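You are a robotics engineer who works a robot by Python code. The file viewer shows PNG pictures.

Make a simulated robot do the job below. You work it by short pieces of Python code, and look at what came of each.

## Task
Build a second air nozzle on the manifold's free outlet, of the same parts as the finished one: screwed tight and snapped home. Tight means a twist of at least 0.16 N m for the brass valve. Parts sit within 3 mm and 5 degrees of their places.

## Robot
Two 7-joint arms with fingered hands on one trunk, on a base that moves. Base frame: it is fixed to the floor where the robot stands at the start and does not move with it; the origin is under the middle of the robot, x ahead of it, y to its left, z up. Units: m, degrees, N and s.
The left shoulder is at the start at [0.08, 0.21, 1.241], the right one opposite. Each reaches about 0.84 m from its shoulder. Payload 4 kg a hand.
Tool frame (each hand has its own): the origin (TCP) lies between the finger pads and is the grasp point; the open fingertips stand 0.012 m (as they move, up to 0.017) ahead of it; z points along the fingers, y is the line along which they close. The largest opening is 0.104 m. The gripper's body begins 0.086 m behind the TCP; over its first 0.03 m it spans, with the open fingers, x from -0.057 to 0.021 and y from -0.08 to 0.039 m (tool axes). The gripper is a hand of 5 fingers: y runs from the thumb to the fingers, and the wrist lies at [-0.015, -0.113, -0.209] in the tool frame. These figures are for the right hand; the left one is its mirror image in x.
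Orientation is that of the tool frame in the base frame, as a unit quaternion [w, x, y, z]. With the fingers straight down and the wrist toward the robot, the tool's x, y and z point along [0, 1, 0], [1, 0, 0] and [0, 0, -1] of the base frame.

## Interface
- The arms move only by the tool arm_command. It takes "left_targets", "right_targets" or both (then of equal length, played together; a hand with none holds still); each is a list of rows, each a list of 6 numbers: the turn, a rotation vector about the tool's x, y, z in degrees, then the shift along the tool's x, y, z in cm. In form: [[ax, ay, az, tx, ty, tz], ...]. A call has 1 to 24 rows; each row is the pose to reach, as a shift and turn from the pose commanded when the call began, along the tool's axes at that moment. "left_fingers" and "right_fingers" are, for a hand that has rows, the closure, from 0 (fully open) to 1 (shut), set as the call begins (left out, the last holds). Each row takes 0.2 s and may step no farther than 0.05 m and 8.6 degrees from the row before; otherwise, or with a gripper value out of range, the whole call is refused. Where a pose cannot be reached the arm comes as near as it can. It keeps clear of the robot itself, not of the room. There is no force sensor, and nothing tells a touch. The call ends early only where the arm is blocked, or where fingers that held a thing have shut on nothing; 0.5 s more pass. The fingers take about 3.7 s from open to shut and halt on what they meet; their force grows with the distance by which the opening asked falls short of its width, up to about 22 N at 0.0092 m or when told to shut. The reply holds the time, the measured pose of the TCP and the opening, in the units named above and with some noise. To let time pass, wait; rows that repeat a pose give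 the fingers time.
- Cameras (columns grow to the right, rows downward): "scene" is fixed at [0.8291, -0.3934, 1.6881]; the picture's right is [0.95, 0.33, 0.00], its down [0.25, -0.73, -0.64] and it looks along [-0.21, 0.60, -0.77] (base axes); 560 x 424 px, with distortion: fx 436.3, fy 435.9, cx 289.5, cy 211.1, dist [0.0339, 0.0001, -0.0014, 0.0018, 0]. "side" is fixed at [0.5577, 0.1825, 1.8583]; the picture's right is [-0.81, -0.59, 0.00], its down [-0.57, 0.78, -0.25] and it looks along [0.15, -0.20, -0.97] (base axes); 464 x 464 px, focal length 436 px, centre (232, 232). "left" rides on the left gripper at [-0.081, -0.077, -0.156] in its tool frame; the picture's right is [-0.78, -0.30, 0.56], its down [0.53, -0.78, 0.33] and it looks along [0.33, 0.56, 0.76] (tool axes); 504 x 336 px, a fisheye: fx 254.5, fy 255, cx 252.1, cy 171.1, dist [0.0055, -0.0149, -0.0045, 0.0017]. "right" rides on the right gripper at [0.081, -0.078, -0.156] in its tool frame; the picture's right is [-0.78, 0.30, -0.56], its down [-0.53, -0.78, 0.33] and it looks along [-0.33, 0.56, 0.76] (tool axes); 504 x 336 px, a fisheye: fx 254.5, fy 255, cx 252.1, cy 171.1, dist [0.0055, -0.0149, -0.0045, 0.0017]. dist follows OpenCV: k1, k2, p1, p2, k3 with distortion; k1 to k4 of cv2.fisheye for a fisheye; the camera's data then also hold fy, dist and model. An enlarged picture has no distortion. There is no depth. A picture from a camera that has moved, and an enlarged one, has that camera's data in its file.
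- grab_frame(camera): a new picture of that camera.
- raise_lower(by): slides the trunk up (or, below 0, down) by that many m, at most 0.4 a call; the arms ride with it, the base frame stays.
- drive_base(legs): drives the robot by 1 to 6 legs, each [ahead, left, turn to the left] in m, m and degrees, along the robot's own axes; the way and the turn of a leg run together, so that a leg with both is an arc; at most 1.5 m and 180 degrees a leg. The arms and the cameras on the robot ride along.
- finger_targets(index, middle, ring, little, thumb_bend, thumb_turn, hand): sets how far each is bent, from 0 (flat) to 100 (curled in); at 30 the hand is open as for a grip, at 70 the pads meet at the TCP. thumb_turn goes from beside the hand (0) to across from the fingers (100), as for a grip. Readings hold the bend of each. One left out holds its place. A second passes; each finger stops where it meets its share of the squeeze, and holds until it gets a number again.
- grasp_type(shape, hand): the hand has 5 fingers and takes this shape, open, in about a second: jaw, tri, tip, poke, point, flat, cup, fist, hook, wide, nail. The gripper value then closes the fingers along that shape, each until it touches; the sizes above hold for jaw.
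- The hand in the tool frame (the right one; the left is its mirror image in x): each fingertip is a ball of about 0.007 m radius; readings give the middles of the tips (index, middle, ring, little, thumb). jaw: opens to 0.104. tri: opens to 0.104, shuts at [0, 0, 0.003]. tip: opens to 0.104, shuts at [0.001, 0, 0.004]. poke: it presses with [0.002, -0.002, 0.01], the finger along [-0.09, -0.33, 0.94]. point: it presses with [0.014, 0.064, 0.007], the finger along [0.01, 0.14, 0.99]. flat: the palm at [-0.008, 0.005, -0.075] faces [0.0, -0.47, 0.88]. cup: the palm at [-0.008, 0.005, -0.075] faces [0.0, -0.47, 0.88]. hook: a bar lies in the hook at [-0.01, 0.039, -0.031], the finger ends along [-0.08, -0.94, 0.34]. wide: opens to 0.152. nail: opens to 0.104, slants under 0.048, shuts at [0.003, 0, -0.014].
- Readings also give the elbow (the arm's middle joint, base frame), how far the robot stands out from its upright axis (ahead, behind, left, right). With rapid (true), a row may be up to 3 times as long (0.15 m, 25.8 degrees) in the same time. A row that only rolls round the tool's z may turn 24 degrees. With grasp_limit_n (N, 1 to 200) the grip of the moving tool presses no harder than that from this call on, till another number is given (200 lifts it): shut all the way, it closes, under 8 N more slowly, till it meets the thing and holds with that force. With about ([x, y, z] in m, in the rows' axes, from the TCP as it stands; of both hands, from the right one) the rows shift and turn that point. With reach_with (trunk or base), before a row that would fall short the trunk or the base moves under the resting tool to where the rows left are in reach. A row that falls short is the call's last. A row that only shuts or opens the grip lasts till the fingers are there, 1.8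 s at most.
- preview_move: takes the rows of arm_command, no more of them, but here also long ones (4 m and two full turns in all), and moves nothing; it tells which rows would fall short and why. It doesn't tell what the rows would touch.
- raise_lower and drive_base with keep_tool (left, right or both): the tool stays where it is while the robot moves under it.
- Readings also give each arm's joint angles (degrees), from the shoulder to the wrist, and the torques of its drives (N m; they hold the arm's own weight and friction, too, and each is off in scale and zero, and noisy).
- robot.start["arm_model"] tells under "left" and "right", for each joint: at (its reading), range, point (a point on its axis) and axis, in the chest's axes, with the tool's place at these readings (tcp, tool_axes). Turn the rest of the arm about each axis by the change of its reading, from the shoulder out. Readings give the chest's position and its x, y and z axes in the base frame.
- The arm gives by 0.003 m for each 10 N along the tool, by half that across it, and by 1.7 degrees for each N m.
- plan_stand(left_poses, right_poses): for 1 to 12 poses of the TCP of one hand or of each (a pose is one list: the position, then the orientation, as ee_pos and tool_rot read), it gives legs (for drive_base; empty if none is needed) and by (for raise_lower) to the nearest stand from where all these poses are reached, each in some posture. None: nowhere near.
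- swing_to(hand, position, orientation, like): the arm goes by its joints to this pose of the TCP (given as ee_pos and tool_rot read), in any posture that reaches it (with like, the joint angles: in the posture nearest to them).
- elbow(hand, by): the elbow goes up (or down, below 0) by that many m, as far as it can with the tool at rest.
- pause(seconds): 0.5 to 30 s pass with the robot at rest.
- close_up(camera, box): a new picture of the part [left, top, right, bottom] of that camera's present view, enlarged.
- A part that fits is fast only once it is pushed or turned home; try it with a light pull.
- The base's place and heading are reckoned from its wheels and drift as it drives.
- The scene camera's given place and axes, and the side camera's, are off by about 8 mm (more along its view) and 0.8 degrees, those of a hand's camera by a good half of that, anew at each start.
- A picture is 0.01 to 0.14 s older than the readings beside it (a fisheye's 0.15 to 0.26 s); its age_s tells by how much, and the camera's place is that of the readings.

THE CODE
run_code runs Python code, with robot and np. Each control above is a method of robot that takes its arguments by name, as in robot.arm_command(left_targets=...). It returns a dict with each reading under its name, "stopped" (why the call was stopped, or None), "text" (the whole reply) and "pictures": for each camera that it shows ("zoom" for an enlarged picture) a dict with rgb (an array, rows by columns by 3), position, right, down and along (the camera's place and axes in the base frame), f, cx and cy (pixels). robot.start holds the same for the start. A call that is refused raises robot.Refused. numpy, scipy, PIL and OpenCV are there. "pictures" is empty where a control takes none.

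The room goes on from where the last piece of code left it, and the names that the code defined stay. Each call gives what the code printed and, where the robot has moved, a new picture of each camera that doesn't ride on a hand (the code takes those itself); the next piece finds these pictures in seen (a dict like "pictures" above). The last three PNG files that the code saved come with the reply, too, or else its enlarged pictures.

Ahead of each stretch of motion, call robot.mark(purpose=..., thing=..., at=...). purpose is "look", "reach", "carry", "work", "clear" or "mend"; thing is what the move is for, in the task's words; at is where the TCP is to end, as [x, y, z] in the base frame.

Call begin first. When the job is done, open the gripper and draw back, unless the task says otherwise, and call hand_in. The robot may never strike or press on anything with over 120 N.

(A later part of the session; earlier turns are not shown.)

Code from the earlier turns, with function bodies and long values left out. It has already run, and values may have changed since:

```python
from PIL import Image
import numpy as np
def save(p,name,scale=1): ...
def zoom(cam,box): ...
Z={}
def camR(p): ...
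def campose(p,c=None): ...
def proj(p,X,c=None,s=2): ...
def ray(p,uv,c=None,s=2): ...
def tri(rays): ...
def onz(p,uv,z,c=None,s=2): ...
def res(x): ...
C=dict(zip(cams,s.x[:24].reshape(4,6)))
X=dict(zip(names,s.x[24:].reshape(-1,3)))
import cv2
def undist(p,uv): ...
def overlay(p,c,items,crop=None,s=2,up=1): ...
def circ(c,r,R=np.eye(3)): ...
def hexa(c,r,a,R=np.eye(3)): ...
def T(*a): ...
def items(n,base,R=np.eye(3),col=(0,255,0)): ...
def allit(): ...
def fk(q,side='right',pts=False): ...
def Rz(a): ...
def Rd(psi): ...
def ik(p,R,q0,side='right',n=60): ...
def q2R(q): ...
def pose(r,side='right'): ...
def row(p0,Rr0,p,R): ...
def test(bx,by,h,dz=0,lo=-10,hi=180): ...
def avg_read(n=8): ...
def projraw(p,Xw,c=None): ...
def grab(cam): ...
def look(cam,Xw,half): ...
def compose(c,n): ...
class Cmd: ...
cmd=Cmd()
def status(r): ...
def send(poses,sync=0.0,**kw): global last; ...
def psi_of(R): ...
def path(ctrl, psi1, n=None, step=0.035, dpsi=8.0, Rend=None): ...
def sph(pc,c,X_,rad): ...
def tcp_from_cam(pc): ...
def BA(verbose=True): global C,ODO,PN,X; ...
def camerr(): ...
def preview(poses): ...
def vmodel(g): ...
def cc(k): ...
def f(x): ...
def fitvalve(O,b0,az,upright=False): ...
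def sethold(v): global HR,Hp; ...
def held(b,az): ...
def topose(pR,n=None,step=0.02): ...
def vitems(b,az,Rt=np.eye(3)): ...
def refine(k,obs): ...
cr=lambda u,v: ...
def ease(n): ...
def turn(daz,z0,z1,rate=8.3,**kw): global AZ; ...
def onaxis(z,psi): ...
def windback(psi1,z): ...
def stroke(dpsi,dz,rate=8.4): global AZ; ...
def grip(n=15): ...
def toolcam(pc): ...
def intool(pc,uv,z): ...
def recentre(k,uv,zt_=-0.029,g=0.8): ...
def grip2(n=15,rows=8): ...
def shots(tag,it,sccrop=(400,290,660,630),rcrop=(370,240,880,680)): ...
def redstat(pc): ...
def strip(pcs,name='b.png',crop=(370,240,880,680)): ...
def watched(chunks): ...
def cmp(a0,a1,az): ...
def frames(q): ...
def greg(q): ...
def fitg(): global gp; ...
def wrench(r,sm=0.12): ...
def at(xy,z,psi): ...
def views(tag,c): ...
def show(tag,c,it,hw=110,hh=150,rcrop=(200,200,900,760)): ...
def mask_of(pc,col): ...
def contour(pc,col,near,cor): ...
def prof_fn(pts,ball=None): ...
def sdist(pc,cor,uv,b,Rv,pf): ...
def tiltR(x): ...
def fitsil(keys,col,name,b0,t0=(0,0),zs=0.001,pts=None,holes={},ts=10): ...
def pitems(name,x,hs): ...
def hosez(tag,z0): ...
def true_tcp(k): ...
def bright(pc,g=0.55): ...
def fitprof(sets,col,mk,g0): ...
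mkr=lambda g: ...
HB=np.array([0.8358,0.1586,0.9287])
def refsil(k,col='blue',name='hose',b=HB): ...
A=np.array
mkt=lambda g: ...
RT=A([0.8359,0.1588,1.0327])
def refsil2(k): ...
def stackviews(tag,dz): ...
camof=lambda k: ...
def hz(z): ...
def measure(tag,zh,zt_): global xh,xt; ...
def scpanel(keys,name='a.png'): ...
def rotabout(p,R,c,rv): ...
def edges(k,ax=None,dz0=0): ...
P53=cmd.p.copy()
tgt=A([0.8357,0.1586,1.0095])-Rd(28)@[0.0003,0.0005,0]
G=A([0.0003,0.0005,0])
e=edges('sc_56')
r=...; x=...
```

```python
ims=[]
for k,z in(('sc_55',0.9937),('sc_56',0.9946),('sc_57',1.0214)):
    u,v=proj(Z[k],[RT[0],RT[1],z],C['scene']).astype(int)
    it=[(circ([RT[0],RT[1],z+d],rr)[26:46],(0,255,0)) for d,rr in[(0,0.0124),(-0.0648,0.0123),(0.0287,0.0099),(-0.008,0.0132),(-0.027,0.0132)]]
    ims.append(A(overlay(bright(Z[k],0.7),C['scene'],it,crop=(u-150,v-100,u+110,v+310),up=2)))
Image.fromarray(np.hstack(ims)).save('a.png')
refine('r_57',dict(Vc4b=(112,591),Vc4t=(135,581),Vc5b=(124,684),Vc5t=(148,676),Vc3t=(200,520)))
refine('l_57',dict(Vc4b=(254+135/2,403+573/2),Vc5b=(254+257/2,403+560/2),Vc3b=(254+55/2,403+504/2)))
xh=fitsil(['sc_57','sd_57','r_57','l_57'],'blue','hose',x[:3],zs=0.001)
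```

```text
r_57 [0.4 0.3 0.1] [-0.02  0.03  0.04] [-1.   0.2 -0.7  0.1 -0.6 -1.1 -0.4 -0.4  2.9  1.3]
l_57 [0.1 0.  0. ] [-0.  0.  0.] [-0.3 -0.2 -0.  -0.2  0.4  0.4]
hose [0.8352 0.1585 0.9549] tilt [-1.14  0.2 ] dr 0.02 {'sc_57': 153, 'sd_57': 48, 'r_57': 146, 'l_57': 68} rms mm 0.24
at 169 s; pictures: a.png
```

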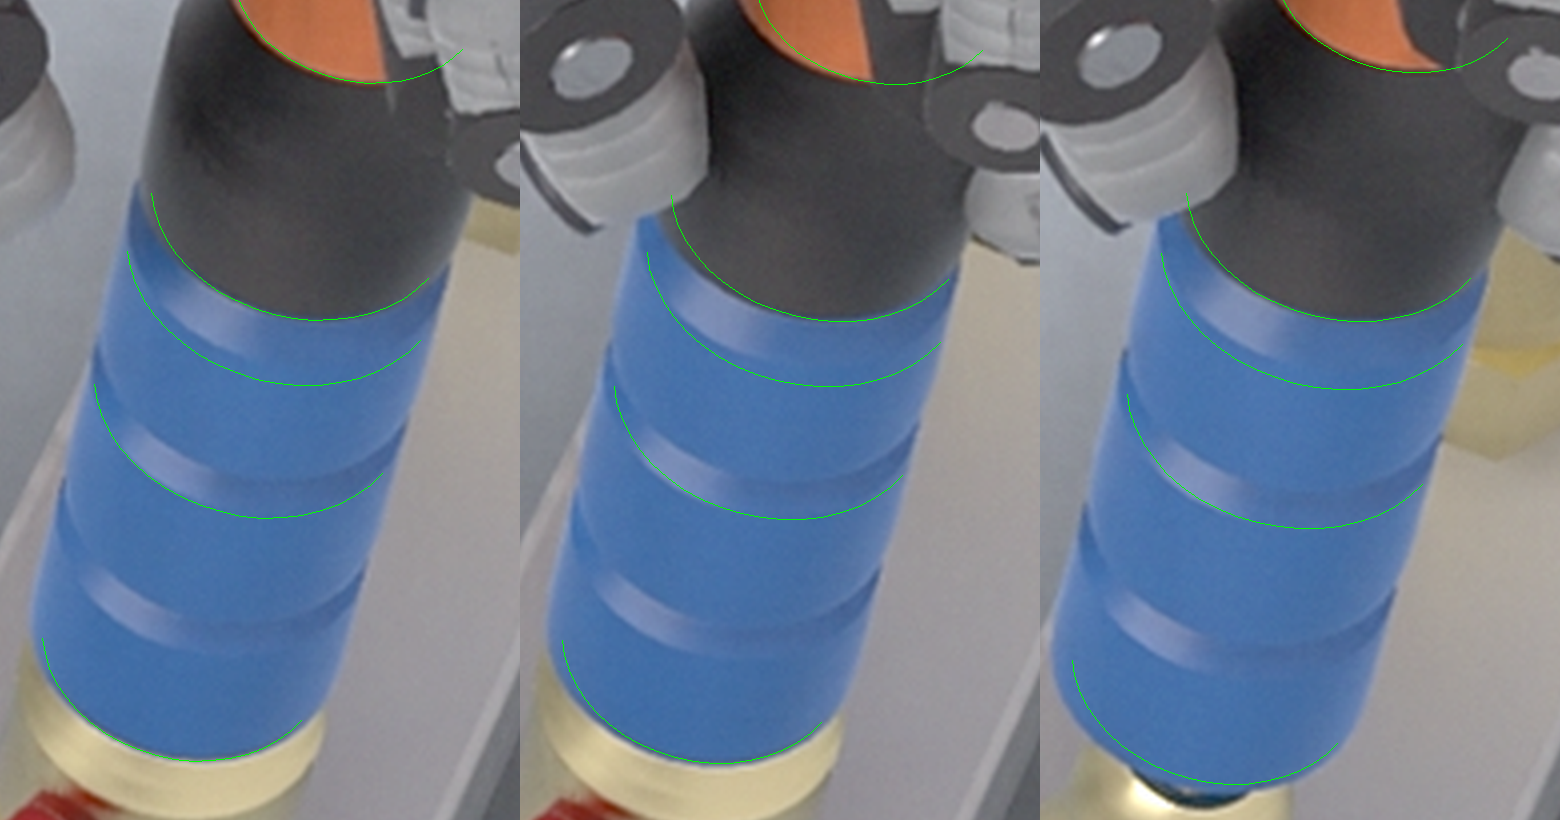

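```python
sethold([0.8351,0.1585,0.9552,-1.2,0.1,0])
def hz(z): return held([0.8358,0.1586,z],0)
robot.mark(purpose='mend',thing='blue three-link hose',at=[float(a) for a in hz(0.9287)[0]])
r=send(topose(hz(0.948),n=2)+[hz(z) for z in (0.944,0.940,0.937)]); print(r['right_fingertips'],wrench(r)[0].round(2)); p,R=camerr()
def hosefit(tag,z):
    stackviews(tag,0.0); e=edges('sc_'+tag,dz0=z-0.9287)
    return e,fitsil(['sc_'+tag,'sd_'+tag],'blue','hose',A([*HB[:2],z]),zs=0.001)
e,x=hosefit('58',0.937)
it=pitems('hose',A([.8358,.1586,.937,0,0]),[0,0.0575])+[(X['V'+n],(255,0,0)) for n in('c3b','c4b','c5b','c4t','c5t')]
show('58',A([RT[0],RT[1],0.96]),it,hw=120,hh=160,rcrop=(60,380,760,780))
```

```text
t 170.5 stop None pos [0.8354 0.1563 1.0192] err mm [-0.6 -0.2 -0.1] deg [-0.02  0.06 -0.1 ] open 0.0192 
  q [-68.0, 56.5, 80.1, 101.2, -27.5, -81.8, -51.8] tau [0.79, 9.53, -3.57, 3.53, 0.54, 0.52, 0.05] chest 1.3128
[[0.0081, 0.0165, 0.0041], [-0.0095, 0.0164, 0.0044], [-0.0248, -0.005, -0.0651], [-0.0371, -0.0067, -0.0713], [0.0, -0.0172, 0.0026]] [ 0.42  0.51 -0.09 -0.08  0.01 -0.06]
  cam tcp [0.835  0.1576 1.0204] err mm [-0.9  1.1  1.1] deg [-0.06  0.17 -0.11]
sc_58 [ 938.55 1002.61 1031.  ] [64.06 28.39]
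hose [0.8349 0.1585 0.9394] tilt [1.31 0.75] dr 0.13 {'sc_58': 142, 'sd_58': 69} rms mm 0.26
sc_ crop origin 418 349
sd_ crop origin 374 328
l_ crop origin 252 409
at 171 s; pictures: scene, side, b.png, a.png
```

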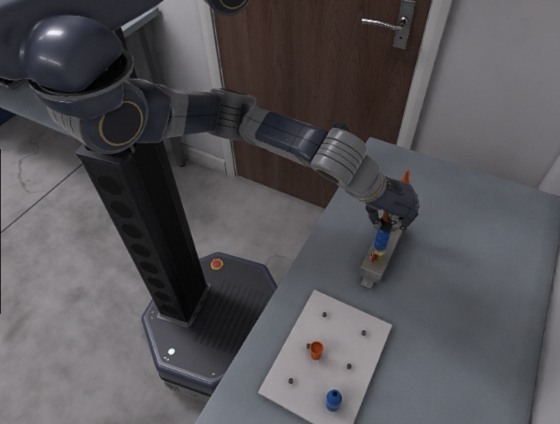

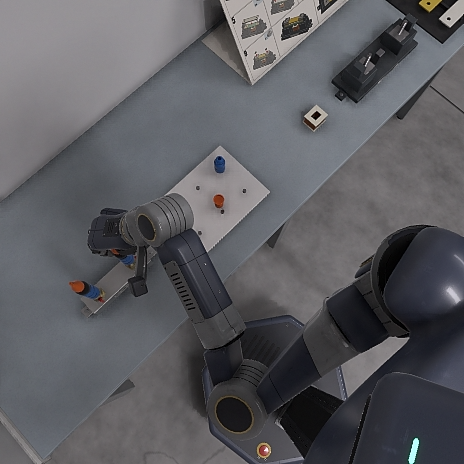

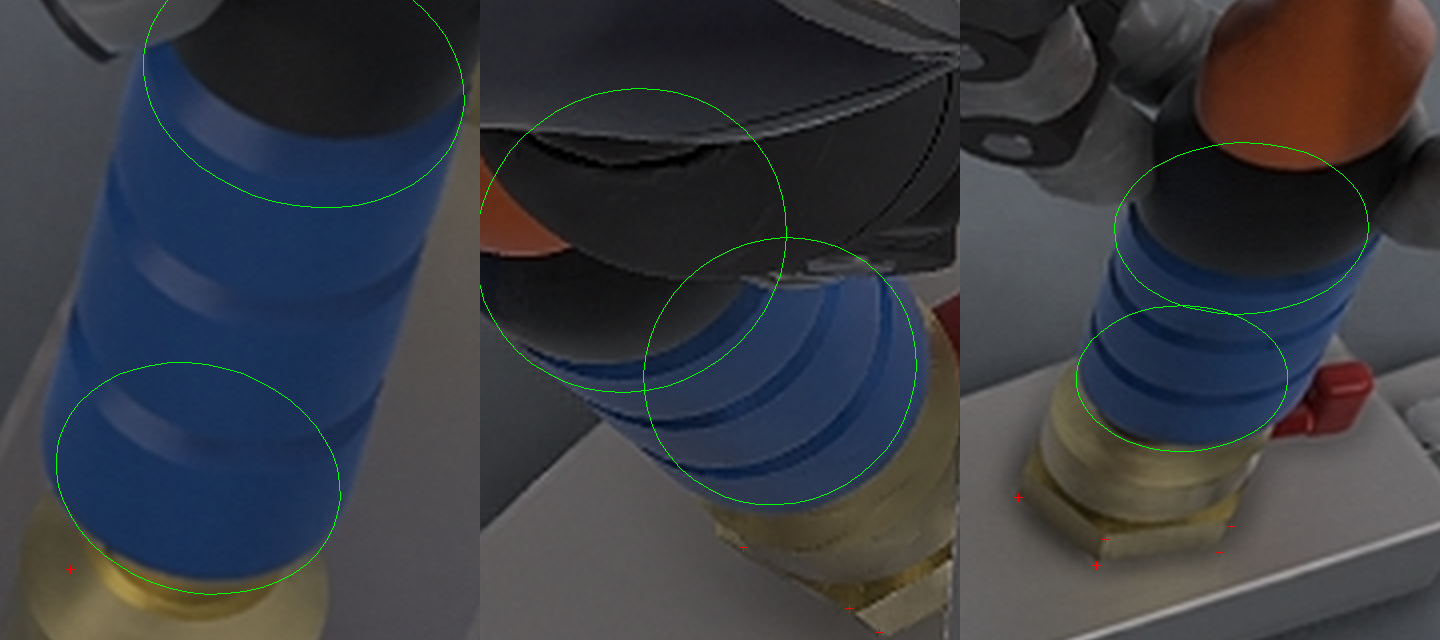

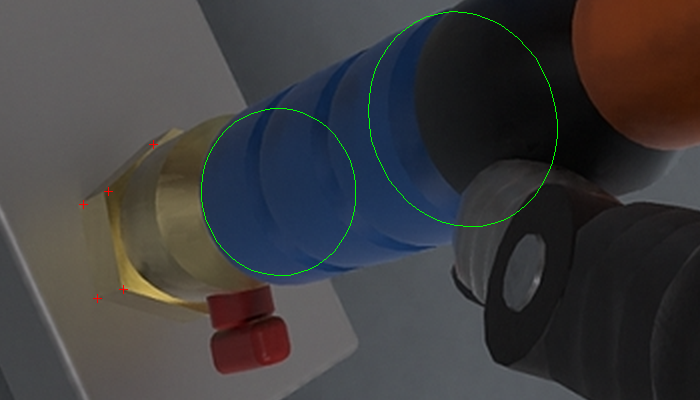

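```python
sethold([0.8350,0.1586,0.9391,0.45,0.2,0])
r=send([hz(z) for z in (0.9375,0.935,0.9325,0.930,0.9275,0.925,0.9225,0.9205)]); print(r['right_fingertips'],wrench(r)[0].round(2)); p,R=camerr()
e,x=hosefit('59',0.9287); scpanel(['sc_51','sc_59'])
```

```text
t 172.5 stop None pos [0.8361 0.1577 1.0061] err mm [-0.4  0.6  5.4] deg [ 0.09 -0.07 -0.11] open 0.0191 
  q [-68.8, 55.4, 81.7, 100.0, -26.6, -79.1, -52.0] tau [1.24, 5.84, -0.83, 0.87, -0.07, 0.18, -0.05] chest 1.3116
[[0.0091, 0.0151, 0.0027], [-0.0087, 0.0154, 0.0027], [-0.0248, -0.005, -0.0651], [-0.0371, -0.0067, -0.0713], [0.0001, -0.0187, 0.0022]] [  3.49   1.56 -12.3    0.03   0.02   0.02]
  cam tcp [0.8364 0.1585 1.0074] err mm [-0.   1.4  6.7] deg [ 0.1  -0.08 -0.15]
sc_59 [ 928.18  992.95 1021.64] [64.77 28.68]
hose [0.8357 0.1588 0.9286] tilt [1.07 0.4 ] dr 0.11 {'sc_59': 141, 'sd_59': 64} rms mm 0.27
at 173 s; pictures: scene, side, a.png
```

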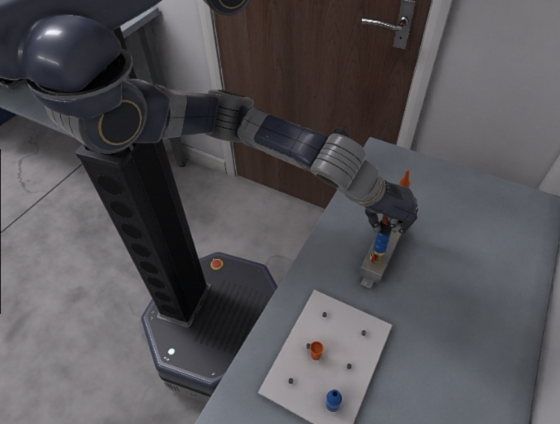

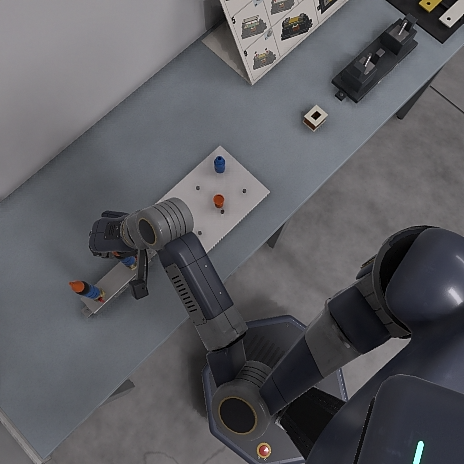

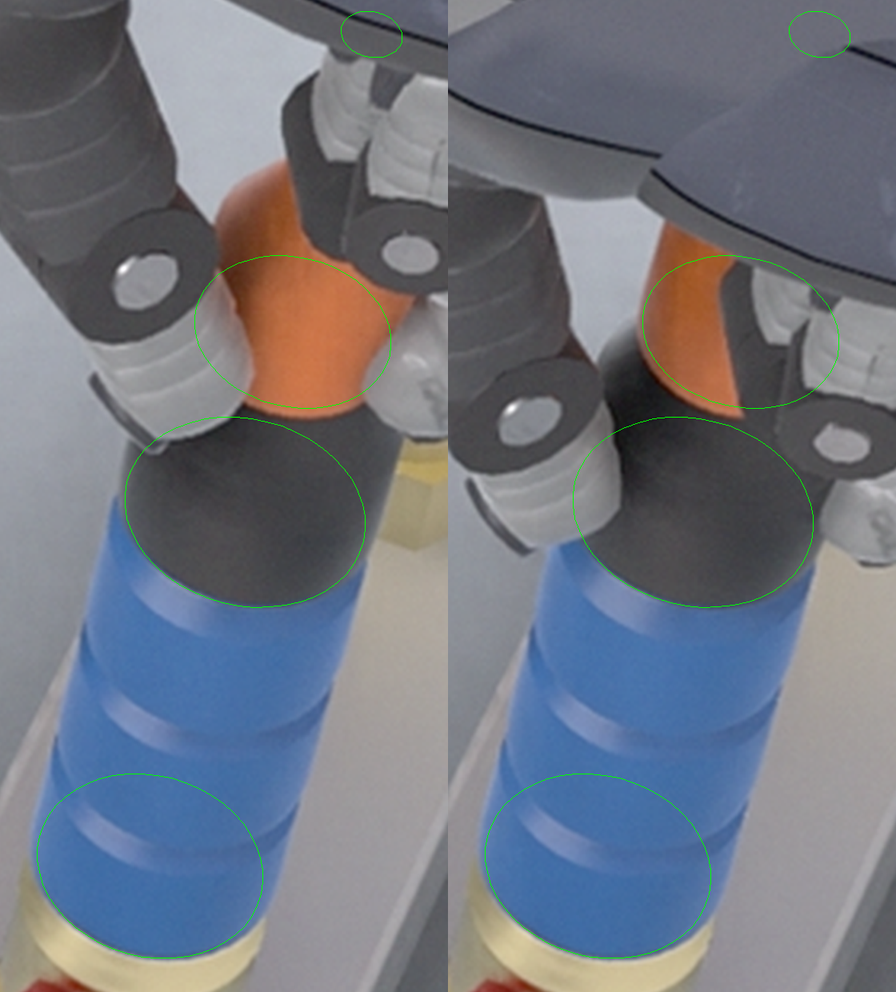

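```python
r=send([hz(z) for z in (0.9225,0.9245,0.9262,0.9277,0.9289,0.9298)]); print(r['right_fingertips'],wrench(r)[0].round(2)); p,R=camerr()
e,x=hosefit('60',0.9287); scpanel(['sc_59','sc_60'])
```

```text
t 173.8 stop None pos [0.8373 0.1559 1.0084] err mm [ 0.8 -1.2 -1.6] deg [-0.08  0.3  -0.01] open 0.0187 
  q [-68.7, 55.7, 81.3, 100.3, -27.1, -80.0, -51.9] tau [1.78, 10.7, -4.9, 5.09, 0.94, 0.78, 0.01] chest 1.3101
[[0.0092, 0.0163, 0.0032], [-0.0077, 0.015, 0.0041], [-0.0248, -0.005, -0.0651], [-0.0371, -0.0067, -0.0713], [0.0004, -0.0164, 0.0032]] [ 0.05 -1.    5.71  0.02  0.04  0.07]
  cam tcp [0.8356 0.1577 1.0086] err mm [-0.9  0.6 -1.4] deg [-0.11  0.36 -0.03]
sc_60 [ 928.17  992.83 1021.55] [64.67 28.72]
hose [0.8357 0.1588 0.9287] tilt [1.21 0.36] dr 0.1 {'sc_60': 142, 'sd_60': 65} rms mm 0.26
at 174 s; pictures: scene, side, a.png
```

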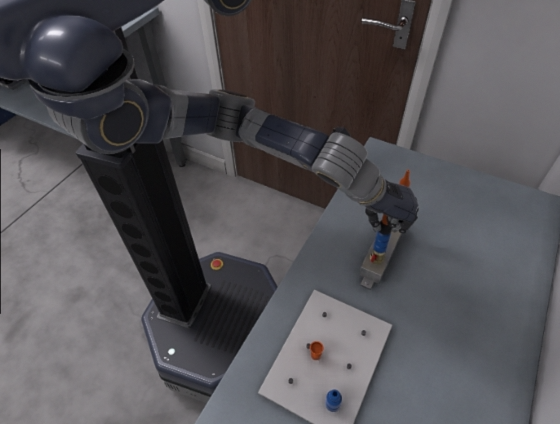

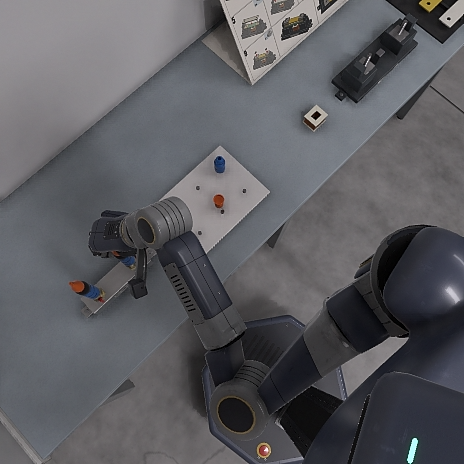

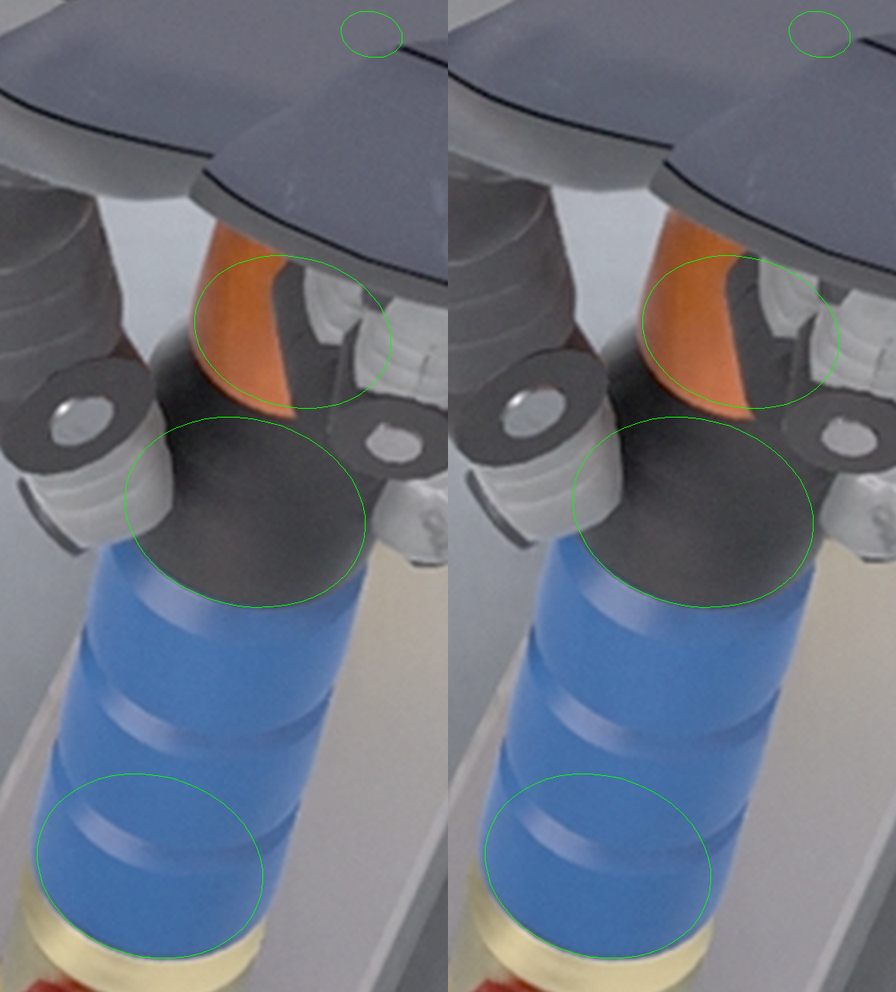

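```python
robot.mark(purpose='clear',thing='second air nozzle',at=[0.74,-0.06,1.17])
r=send([hz(z) for z in (0.9283,0.9274)]); print(wrench(r)[0].round(2))
r=send([(cmd.p,cmd.R)],right_fingers=0.5); print(wrench(r)[0].round(2))
e,x=hosefit('61',0.9287)
if r['right_opening']>0.045 and abs(e[0]-928.17)<0.2 and abs(e[1]-992.9)<0.3:
    p1=cmd.p.copy()
    ps=path([p1+[0,0,0.05],p1+[0,0,0.10],p1+[0,0,0.135],A([0.74,-0.06,1.17])],10,step=0.028)
    print(A([q[0] for q in ps]).round(3)[:7])
    if preview(ps):
        r=send(ps,right_fingers=0.0)
        e,x=hosefit('62',0.9287)
        Z['sc_all']=zoom('scene',[330,160,470,270]); save(Z['sc_all'],'a.png',2)
else: scpanel(['sc_60','sc_61'])
```

```text
t 174.3 stop None pos [0.8372 0.1557 1.0082] err mm [ 0.7 -1.4  0.6] deg [-0.1   0.04 -0.01] open 0.0181 
  q [-68.8, 55.5, 81.4, 100.5, -26.8, -79.9, -52.0] tau [1.07, 9.25, -3.67, 4.62, 0.78, 0.87, 0.01] chest 1.3102
[ 1.08 -0.39  1.54  0.01 -0.06 -0.01]
t 176.0 stop None pos [0.8371 0.1556 1.0087] err mm [ 0.6 -1.5  1.1] deg [-0.2   0.1  -0.17] open 0.0519 
  q [-68.8, 55.6, 81.3, 100.4, -26.9, -79.9, -51.9] tau [1.13, 8.83, -3.34, 3.62, 0.57, 0.47, 0.01] chest 1.3102
[ 0.6   0.21 -0.77 -0.    0.01  0.01]
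sc_61 [ 928.17  992.9  1021.61] [64.73 28.7 ]
hose [0.8357 0.1588 0.9286] tilt [1.25 0.31] dr 0.08 {'sc_61': 147, 'sd_61': 66} rms mm 0.26
[[0.836 0.157 1.018]
 [0.836 0.157 1.04 ]
 [0.836 0.157 1.067]
 [0.836 0.157 1.094]
 [0.836 0.157 1.121]
 [0.829 0.14  1.136]
 [0.818 0.116 1.142]]
every row is in reach
t 179.4 stop None pos [ 0.7406 -0.0592  1.1694] err mm [ 0.6  0.8 -0.6] deg [ 0.25 -0.06  0.14] open 0.0973 
  q [-42.3, 97.5, 75.3, 125.6, -67.2, -99.3, -89.5] tau [0.55, 7.63, -2.9, -0.86, 0.68, 0.04, 0.04] chest 1.311
sc_62 [ 928.17  992.9  1021.62] [64.73 28.72]
hose [0.8358 0.1589 0.9281] tilt [0.14 0.24] dr -0.01 {'sc_62': 148, 'sd_62': 87} rms mm 0.28
at 186 s; pictures: scene, side, a.png
```

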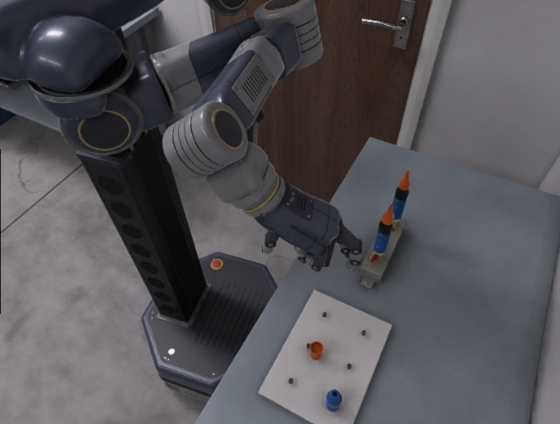

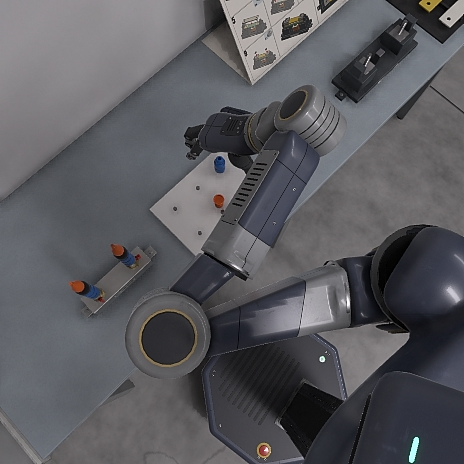

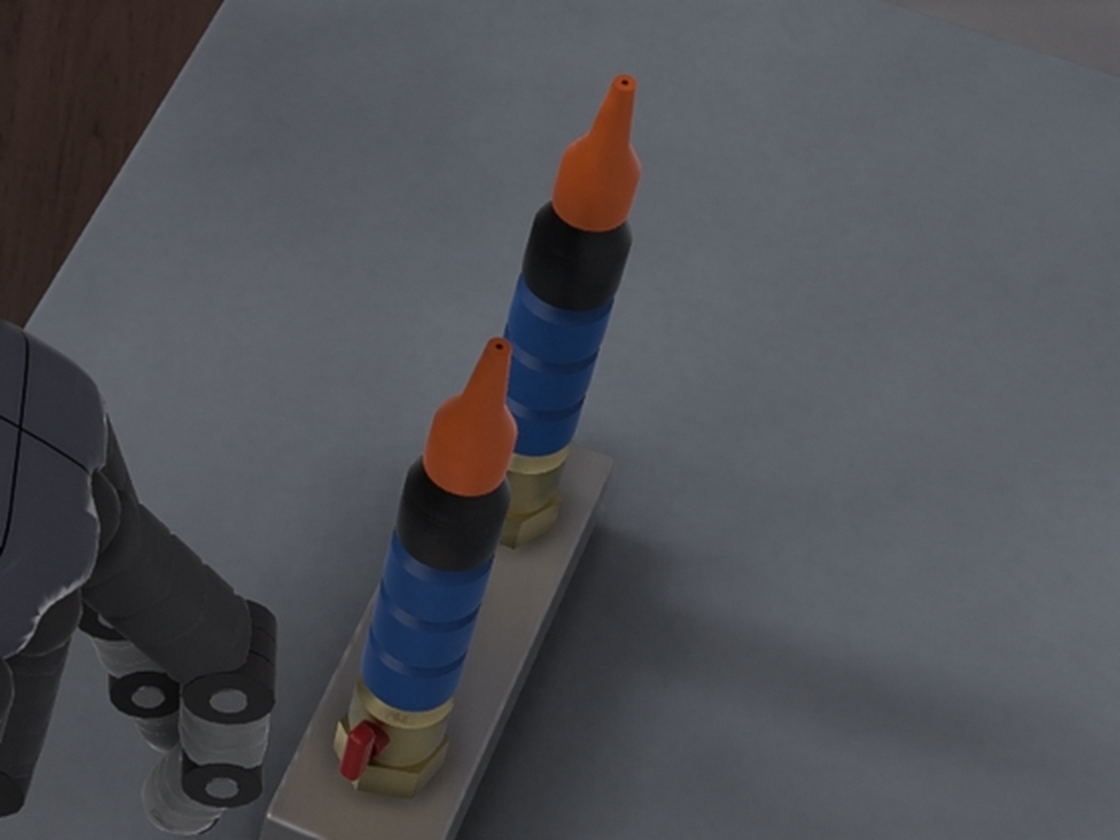

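```python
def darkspot(k,P,rad=9):
    u,v=proj(Z[k],P,cc(k),1); a=Z[k]['rgb'].astype(float); U,V=np.meshgrid(np.arange(a.shape[1])+.5,np.arange(a.shape[0])+.5)
    g1=cv2.GaussianBlur(a[...,0],(0,0),1.2); clo=cv2.morphologyEx(g1,cv2.MORPH_CLOSE,cv2.getStructuringElement(cv2.MORPH_ELLIPSE,(9,9)))-g1
    w=clo*(np.hypot(U-u,V-v)<rad); w=np.clip(w-0.5*w.max(),0,None); return (2*(U*w).sum()/w.sum(),2*(V*w).sum()/w.sum())
top=A([RT[0],RT[1],1.069]); mid=(top+X['fin'])/2
Z['sc_63']=look('scene',mid,47); Z['sd_63']=look('side',mid,39)
for nm,P in(('new',top),('finished',X['fin'])):
    o=[(k,darkspot(k,P)) for k in('sc_63','sd_63')]; Q=T(*o); print(nm,Q,[(proj(Z[k],Q,cc(k))-uv).round(1) for k,uv in o])
Z['sc_64']=look('scene',[0.79,-0.09,0.87],70)
a=overlay(Z['sc_64'],C['scene'],[(X[n],(0,255,0)) for n in('flare','short','pv','pr','pt','A','B','D')])
b=overlay(Z['sc_63'],C['scene'],[(circ(top,0.003),(0,255,0)),(circ(X['fin'],0.003),(0,255,0))],crop=(300,0,820,840))
im=Image.fromarray(np.hstack([A(a),A(b)])); im.resize((int(im.width*.75),int(im.height*.75))).save('a.png')
```

```text
new [0.8366 0.159  1.0684] [array([-1.2,  0.3]), array([-1.2, -0.4])]
finished [0.8519 0.2578 1.0696] [array([-1. ,  0.3]), array([-1.1, -0.3])]
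at 191 s; pictures: a.png
```

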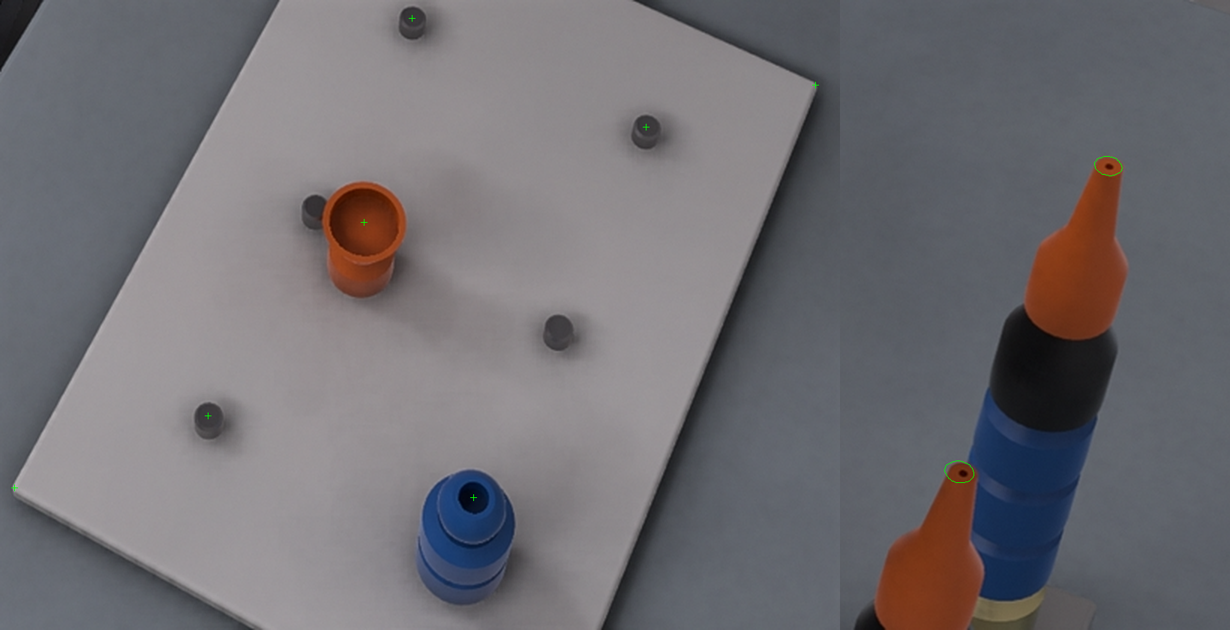

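Request:
hand_in()

```text
Handed in.
```

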